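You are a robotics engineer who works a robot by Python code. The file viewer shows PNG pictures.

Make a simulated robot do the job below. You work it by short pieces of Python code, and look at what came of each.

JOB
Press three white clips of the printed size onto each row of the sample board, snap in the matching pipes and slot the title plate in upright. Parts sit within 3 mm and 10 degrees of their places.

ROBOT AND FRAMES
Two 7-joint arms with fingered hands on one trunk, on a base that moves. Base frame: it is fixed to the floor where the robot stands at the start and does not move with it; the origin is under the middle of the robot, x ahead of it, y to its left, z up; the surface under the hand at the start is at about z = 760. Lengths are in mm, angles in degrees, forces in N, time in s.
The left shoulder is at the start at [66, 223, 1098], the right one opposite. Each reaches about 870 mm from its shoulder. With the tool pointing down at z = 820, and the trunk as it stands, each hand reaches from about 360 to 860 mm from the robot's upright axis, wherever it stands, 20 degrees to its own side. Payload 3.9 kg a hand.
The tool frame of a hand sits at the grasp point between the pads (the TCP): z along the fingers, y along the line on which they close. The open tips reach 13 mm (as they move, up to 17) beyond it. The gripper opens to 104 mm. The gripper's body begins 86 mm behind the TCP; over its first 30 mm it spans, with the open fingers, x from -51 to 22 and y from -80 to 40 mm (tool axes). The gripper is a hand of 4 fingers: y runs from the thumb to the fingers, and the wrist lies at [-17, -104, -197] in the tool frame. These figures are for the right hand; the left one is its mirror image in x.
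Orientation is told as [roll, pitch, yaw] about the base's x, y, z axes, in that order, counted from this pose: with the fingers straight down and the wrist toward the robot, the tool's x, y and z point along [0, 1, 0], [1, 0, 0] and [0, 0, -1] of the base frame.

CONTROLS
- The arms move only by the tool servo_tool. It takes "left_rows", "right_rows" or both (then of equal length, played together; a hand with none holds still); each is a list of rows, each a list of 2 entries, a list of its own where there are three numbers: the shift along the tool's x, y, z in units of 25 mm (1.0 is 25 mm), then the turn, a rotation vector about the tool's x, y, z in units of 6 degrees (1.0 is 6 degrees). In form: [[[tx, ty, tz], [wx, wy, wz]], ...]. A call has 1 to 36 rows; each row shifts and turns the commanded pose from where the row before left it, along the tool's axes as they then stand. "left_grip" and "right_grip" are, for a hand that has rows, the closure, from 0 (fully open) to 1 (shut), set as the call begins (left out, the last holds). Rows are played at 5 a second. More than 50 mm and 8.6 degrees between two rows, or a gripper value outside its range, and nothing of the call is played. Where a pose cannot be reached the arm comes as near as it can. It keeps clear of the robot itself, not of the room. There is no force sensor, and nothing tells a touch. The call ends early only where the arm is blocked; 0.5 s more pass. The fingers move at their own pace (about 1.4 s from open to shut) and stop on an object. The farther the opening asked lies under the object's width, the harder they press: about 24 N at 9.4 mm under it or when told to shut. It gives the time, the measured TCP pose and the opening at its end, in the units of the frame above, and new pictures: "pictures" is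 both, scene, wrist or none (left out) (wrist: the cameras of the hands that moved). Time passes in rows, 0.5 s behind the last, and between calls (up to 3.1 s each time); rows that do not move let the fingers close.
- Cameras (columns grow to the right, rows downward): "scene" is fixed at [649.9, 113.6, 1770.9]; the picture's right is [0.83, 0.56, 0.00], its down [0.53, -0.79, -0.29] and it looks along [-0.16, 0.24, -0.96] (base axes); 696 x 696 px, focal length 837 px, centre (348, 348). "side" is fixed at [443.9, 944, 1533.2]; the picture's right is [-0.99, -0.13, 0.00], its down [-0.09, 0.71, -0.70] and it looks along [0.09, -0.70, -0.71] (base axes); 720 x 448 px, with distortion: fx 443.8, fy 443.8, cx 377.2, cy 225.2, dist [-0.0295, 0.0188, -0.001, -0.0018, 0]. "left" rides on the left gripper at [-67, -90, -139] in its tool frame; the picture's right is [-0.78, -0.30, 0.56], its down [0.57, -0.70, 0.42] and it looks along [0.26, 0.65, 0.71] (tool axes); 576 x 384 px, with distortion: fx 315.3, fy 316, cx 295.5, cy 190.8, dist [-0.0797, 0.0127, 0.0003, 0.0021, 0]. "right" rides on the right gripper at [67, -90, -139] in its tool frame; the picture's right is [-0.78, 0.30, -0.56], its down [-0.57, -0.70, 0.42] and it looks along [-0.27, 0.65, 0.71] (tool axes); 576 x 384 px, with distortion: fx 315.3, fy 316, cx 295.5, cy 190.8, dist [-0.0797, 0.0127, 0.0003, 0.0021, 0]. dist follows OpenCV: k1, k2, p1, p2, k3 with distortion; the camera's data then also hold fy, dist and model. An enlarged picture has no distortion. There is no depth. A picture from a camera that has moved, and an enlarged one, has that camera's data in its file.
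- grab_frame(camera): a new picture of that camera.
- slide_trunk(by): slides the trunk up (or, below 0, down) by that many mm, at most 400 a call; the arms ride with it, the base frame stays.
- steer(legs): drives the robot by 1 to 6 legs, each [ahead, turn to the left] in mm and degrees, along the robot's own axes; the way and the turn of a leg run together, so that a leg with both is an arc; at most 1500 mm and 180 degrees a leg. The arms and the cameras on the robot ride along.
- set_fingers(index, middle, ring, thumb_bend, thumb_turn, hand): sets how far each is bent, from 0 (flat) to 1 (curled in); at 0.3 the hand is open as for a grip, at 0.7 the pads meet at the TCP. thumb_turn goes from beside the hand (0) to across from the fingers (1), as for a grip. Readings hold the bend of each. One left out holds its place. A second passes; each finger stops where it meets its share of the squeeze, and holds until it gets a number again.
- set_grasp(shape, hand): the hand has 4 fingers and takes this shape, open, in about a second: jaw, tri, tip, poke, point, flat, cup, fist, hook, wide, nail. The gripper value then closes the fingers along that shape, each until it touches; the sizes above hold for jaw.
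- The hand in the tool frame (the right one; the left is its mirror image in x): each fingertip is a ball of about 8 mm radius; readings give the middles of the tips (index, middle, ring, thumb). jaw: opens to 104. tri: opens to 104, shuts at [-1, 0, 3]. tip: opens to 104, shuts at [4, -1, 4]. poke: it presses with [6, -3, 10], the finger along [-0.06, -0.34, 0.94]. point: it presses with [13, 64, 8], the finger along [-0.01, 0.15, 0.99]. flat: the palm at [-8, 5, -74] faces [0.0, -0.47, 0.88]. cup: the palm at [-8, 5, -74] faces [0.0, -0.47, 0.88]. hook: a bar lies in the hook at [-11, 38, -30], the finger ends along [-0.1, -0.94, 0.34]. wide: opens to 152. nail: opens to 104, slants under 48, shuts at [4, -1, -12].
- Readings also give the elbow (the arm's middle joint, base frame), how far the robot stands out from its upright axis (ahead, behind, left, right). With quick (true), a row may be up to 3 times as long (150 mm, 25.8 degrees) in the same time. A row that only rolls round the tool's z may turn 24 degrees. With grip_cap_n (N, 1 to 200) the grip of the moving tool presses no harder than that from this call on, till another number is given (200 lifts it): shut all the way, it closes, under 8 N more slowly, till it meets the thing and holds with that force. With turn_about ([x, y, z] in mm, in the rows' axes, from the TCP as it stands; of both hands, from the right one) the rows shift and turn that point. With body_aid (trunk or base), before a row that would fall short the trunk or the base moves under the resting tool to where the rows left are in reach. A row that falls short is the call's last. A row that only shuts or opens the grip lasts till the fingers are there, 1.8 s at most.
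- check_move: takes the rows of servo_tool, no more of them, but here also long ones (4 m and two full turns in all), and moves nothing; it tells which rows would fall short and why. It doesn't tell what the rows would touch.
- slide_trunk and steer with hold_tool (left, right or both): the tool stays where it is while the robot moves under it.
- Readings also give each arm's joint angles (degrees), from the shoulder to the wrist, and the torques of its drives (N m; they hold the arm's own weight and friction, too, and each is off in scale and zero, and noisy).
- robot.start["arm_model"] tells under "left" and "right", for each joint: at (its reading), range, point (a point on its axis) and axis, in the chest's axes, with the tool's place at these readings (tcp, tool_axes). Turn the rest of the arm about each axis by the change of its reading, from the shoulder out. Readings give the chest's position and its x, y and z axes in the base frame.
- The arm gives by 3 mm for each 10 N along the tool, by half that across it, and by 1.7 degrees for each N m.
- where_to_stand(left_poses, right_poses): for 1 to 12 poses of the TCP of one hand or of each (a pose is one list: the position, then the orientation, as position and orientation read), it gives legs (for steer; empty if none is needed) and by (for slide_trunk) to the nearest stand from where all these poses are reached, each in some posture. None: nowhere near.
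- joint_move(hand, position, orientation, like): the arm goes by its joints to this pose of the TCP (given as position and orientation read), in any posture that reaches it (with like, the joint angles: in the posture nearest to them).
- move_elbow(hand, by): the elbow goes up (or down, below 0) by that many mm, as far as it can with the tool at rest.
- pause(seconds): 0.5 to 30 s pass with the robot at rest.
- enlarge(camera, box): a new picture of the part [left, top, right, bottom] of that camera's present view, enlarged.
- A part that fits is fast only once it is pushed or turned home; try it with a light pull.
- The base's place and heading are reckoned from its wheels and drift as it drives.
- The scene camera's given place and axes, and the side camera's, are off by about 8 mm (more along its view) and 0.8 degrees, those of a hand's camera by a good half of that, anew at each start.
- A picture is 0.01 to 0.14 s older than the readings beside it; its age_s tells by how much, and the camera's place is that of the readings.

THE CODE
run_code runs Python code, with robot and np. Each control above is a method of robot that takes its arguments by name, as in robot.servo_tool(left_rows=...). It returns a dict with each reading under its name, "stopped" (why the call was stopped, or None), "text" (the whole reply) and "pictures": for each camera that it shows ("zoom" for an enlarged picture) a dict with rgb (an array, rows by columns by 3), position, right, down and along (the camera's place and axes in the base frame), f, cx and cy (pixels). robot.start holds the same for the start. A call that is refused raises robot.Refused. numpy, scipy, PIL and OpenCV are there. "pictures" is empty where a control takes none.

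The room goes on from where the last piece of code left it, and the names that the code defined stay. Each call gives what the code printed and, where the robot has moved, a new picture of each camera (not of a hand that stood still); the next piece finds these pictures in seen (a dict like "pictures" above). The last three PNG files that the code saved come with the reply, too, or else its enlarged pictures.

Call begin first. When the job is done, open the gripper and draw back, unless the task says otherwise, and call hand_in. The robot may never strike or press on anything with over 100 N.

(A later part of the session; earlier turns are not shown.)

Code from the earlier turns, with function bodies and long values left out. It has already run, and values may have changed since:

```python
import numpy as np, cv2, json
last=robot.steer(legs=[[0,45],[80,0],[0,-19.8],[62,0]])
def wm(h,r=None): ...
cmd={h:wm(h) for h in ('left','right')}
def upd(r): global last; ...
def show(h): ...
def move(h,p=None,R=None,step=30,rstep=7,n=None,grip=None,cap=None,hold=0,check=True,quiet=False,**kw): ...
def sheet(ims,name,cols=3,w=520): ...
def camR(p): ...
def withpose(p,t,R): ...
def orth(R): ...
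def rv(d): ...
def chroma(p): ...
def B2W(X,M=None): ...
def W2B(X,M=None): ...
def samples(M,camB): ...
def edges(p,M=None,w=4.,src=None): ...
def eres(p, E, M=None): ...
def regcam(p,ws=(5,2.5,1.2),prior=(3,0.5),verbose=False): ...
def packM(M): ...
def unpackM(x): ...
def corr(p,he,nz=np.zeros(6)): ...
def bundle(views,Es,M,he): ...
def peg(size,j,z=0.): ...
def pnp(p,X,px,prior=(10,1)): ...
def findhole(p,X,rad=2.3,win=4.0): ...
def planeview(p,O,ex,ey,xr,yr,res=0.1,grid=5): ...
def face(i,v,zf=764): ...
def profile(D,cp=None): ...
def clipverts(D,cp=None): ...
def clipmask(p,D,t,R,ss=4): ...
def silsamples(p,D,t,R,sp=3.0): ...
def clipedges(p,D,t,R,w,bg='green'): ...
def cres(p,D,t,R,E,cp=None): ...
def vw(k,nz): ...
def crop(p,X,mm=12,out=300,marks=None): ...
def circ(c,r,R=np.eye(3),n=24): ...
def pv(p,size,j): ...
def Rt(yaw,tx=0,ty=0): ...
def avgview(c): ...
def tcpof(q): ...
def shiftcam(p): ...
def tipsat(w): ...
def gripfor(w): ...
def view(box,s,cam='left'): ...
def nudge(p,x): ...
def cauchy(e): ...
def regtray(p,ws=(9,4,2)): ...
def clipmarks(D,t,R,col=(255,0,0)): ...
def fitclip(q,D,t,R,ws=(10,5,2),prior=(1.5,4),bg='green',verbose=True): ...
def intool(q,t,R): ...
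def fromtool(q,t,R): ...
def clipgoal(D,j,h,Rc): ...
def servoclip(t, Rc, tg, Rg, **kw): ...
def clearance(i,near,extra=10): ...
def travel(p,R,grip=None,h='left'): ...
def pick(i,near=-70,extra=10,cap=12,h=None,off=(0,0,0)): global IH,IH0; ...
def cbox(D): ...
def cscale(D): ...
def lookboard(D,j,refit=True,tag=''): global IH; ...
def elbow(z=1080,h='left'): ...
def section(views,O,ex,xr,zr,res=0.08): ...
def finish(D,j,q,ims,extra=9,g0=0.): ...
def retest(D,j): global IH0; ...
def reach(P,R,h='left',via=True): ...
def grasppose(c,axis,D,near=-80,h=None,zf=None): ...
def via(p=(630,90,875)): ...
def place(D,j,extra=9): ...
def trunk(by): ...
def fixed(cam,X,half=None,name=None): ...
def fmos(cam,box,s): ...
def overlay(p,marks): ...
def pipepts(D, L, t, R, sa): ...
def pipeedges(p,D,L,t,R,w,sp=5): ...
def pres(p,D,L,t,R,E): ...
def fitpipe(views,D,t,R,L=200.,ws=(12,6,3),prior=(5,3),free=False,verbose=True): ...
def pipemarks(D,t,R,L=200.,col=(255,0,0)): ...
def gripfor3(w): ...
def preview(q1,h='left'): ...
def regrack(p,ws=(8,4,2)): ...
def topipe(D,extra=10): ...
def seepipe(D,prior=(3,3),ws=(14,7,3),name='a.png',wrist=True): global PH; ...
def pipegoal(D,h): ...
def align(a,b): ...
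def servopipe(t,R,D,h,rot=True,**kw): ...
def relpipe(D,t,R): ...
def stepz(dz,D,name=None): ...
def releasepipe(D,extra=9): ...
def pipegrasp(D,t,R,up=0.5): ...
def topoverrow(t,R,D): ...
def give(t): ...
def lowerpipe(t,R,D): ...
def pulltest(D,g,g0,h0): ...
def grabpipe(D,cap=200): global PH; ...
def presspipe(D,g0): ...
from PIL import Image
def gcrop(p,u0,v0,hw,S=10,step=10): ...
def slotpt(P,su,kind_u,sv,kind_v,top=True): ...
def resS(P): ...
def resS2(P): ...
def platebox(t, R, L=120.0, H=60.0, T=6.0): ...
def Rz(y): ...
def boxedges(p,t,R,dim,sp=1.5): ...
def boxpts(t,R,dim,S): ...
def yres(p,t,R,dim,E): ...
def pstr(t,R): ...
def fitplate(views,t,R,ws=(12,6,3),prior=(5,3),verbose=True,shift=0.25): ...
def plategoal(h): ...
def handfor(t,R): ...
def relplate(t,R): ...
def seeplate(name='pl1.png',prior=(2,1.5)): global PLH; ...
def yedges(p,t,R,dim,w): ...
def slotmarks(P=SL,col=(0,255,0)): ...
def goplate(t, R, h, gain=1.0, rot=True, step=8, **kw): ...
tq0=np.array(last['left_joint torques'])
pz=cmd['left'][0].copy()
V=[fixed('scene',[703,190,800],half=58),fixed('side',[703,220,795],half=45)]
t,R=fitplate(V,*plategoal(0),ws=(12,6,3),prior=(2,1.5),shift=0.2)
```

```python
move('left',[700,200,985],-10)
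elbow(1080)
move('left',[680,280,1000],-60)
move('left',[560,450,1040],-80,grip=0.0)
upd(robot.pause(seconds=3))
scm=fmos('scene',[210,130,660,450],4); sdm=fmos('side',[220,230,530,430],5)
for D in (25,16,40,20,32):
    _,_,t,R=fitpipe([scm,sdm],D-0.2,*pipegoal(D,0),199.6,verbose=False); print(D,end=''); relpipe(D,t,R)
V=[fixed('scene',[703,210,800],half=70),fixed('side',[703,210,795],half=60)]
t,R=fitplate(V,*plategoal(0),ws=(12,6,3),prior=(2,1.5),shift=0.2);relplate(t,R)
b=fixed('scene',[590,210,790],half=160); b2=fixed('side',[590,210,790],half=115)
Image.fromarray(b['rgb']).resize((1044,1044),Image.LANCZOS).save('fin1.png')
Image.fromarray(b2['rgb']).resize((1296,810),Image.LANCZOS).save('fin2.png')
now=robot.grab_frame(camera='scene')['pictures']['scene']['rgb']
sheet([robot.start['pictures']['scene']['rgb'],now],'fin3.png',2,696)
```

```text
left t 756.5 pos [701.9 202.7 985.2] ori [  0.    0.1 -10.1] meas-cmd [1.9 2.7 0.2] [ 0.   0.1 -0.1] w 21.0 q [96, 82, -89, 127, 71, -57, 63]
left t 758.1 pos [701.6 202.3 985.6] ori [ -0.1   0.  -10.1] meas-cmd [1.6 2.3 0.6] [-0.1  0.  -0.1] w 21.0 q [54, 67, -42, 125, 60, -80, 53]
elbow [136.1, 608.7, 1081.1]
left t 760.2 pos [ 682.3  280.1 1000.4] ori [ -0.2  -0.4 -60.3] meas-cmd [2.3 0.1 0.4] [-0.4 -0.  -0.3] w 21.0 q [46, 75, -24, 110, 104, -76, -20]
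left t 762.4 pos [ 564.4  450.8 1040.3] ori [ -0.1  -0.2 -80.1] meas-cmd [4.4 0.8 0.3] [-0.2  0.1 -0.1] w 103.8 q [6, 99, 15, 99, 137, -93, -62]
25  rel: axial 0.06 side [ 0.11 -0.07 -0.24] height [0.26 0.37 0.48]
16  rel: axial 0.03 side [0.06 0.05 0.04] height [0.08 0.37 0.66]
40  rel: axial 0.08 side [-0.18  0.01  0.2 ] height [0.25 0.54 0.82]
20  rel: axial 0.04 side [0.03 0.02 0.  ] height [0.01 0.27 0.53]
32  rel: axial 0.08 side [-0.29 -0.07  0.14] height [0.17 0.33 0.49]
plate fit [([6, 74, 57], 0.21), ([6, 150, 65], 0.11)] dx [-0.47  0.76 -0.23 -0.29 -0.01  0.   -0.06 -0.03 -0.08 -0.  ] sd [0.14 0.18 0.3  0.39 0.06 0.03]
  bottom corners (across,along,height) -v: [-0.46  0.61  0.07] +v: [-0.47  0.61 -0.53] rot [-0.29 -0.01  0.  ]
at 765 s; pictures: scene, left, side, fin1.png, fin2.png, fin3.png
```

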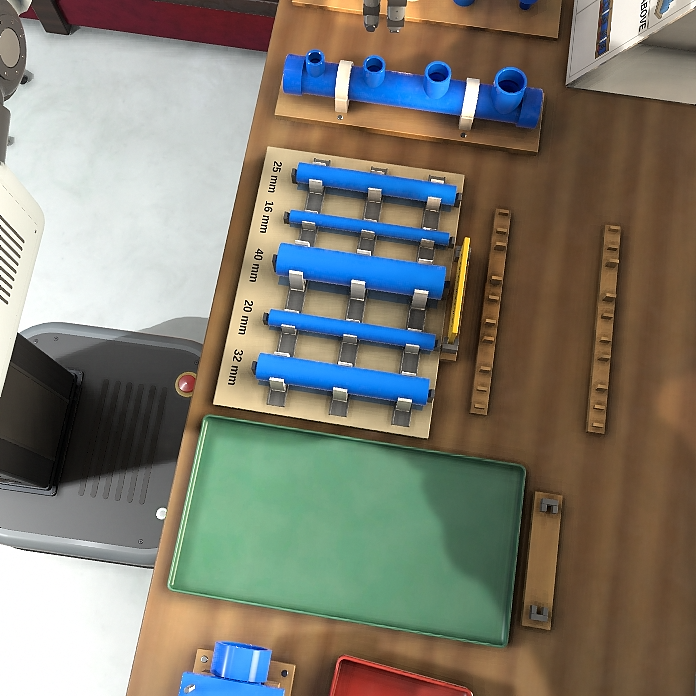

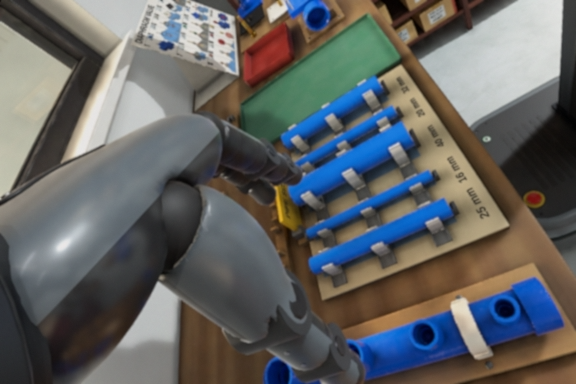

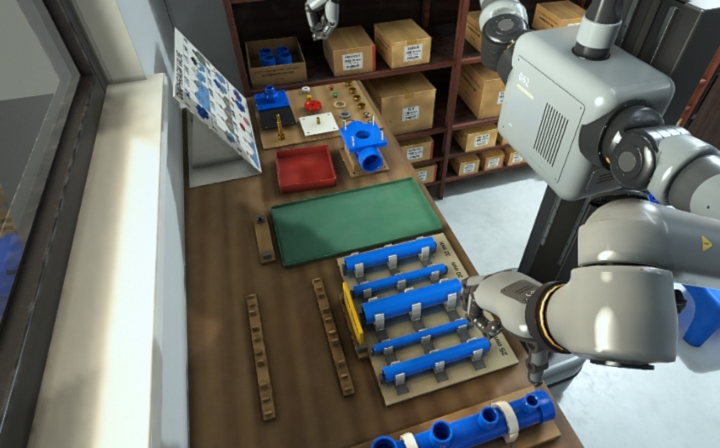

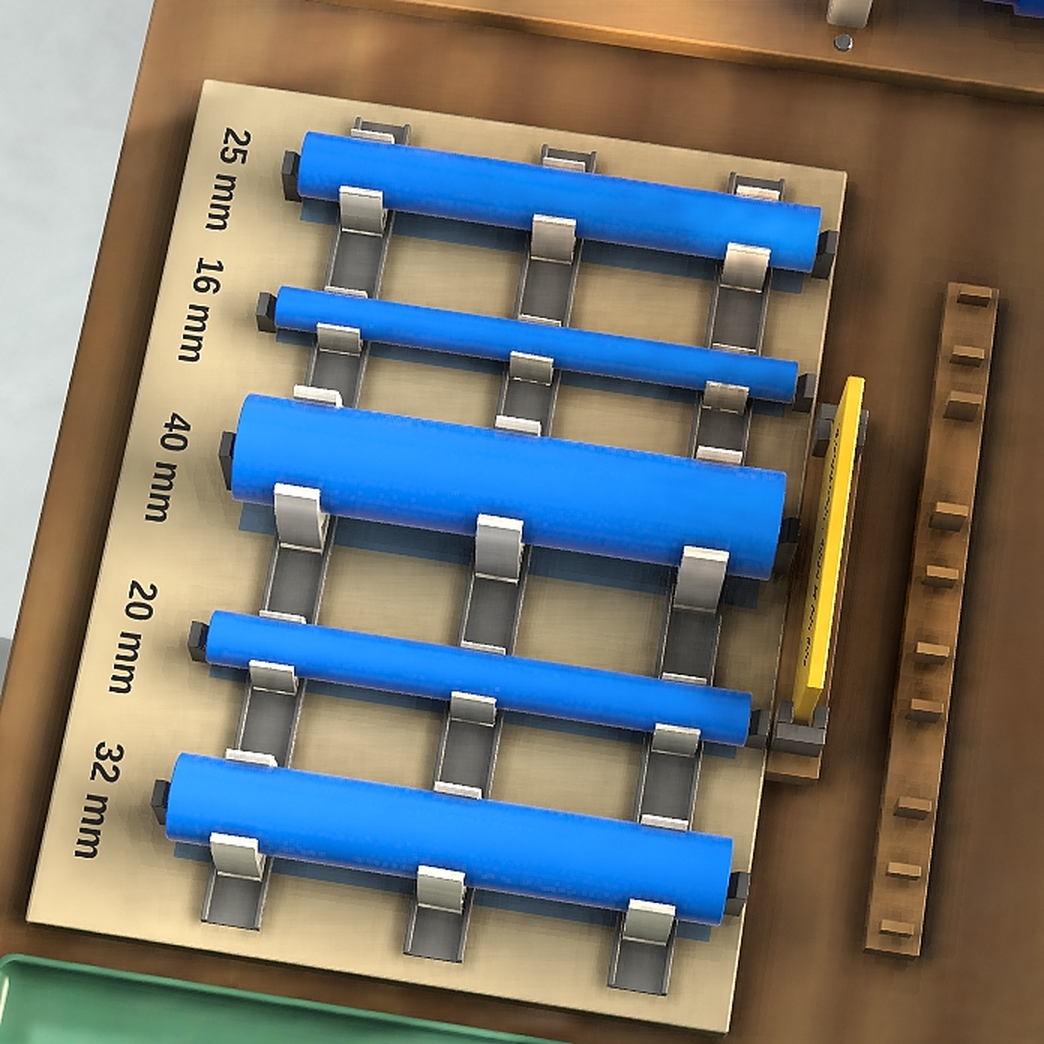

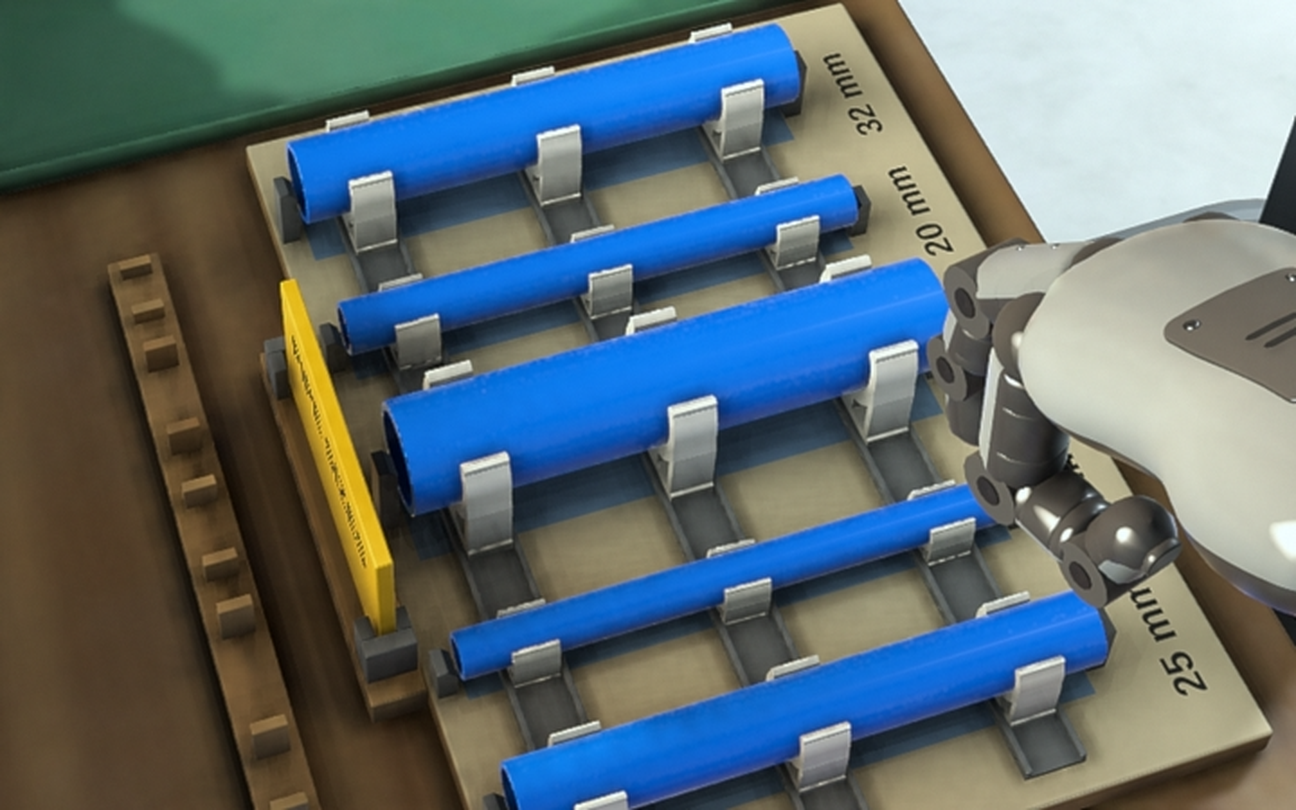

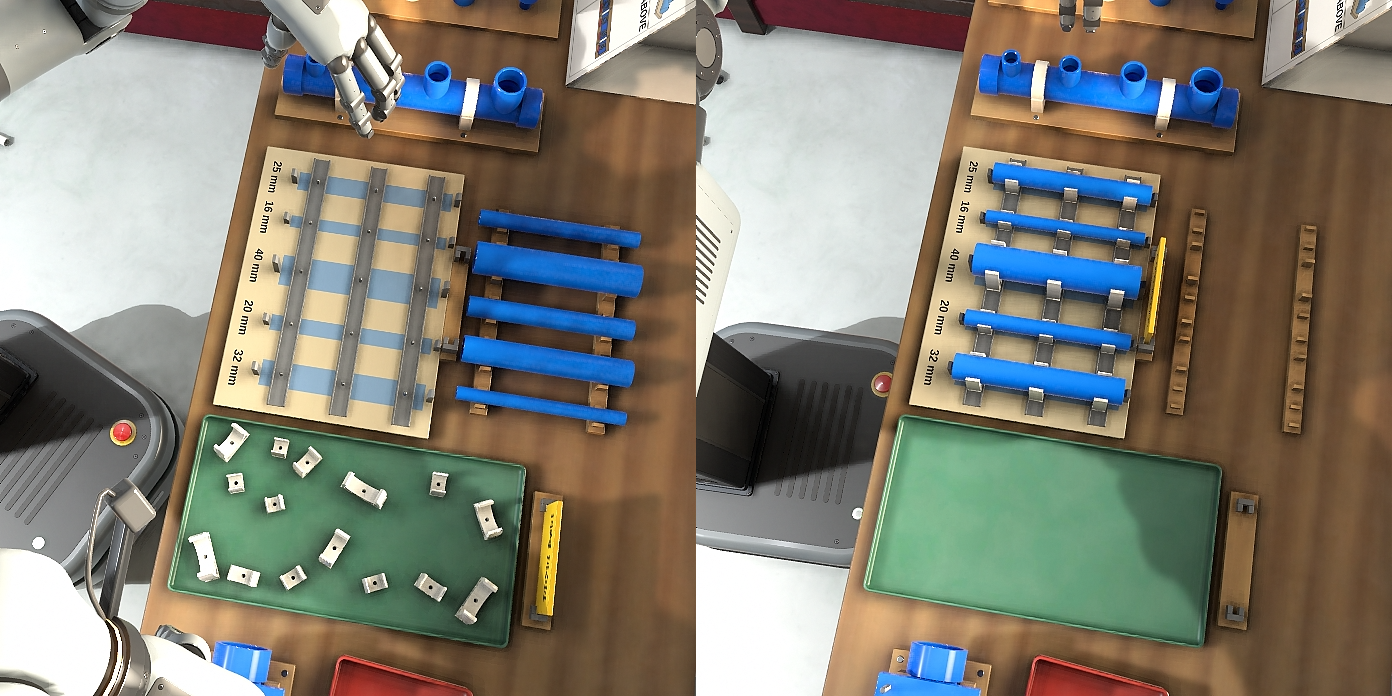

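```python
upd(robot.set_grasp(shape='jaw',hand='right'))
show('left'); print(wm('right')[0].round(), last['right_gripper_width'], last['stopped'])
now=robot.grab_frame(camera='side')['pictures']['side']['rgb']
sheet([robot.start['pictures']['side']['rgb'],now],'fin3.png',2,720)
```

```text
left t 766.3 pos [ 564.3  450.7 1040.1] ori [ -0.2  -0.2 -80. ] meas-cmd [4.3 0.7 0.1] [-0.2  0.2 -0. ] w 103.8 q [6, 99, 15, 99, 137, -93, -62]
[ 601. -398. 1078.] 90.6 None
at 766 s; pictures: scene, right, side, fin3.png
```

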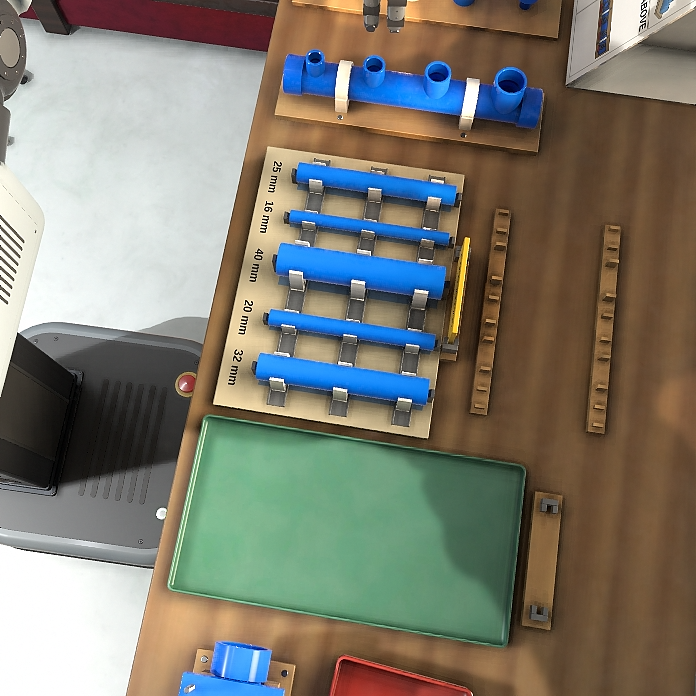

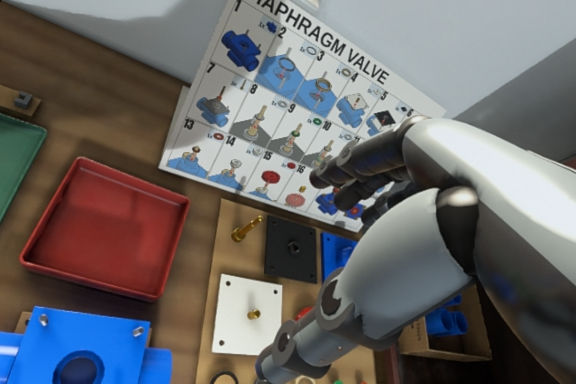

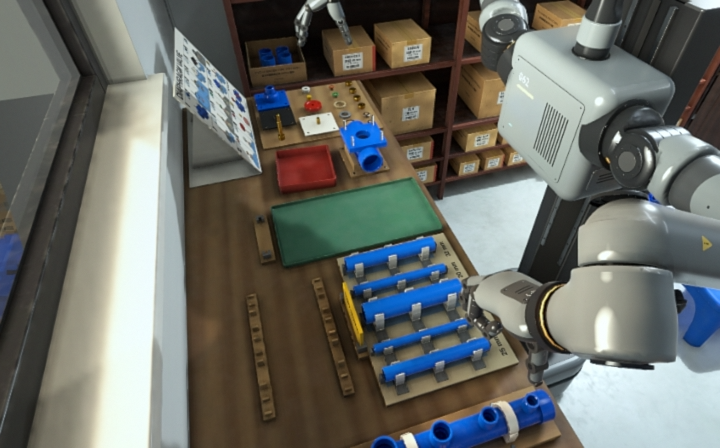

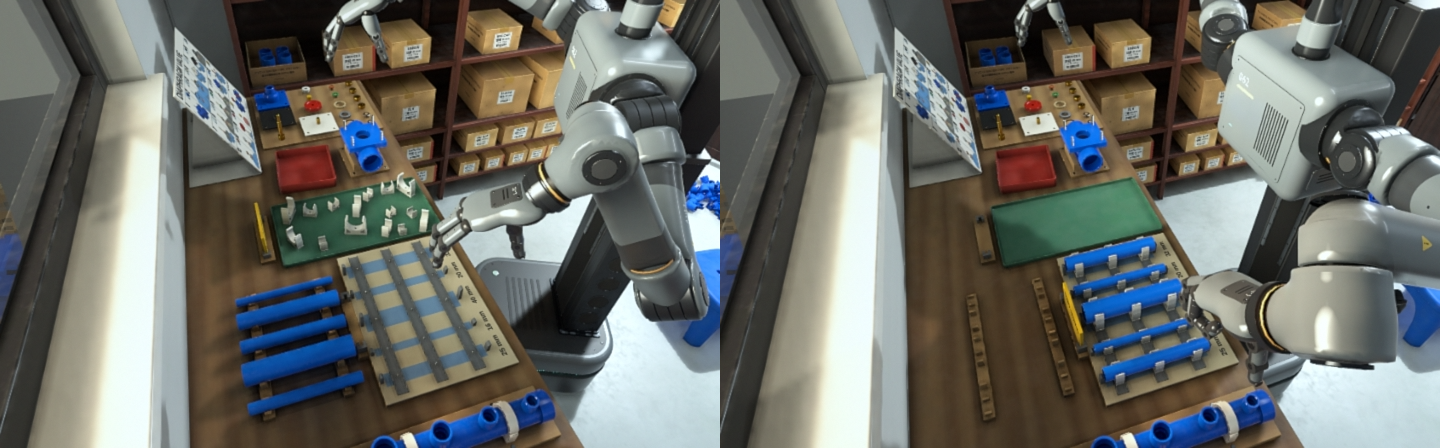

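Request:
hand_in()

```text
Handed in.
```

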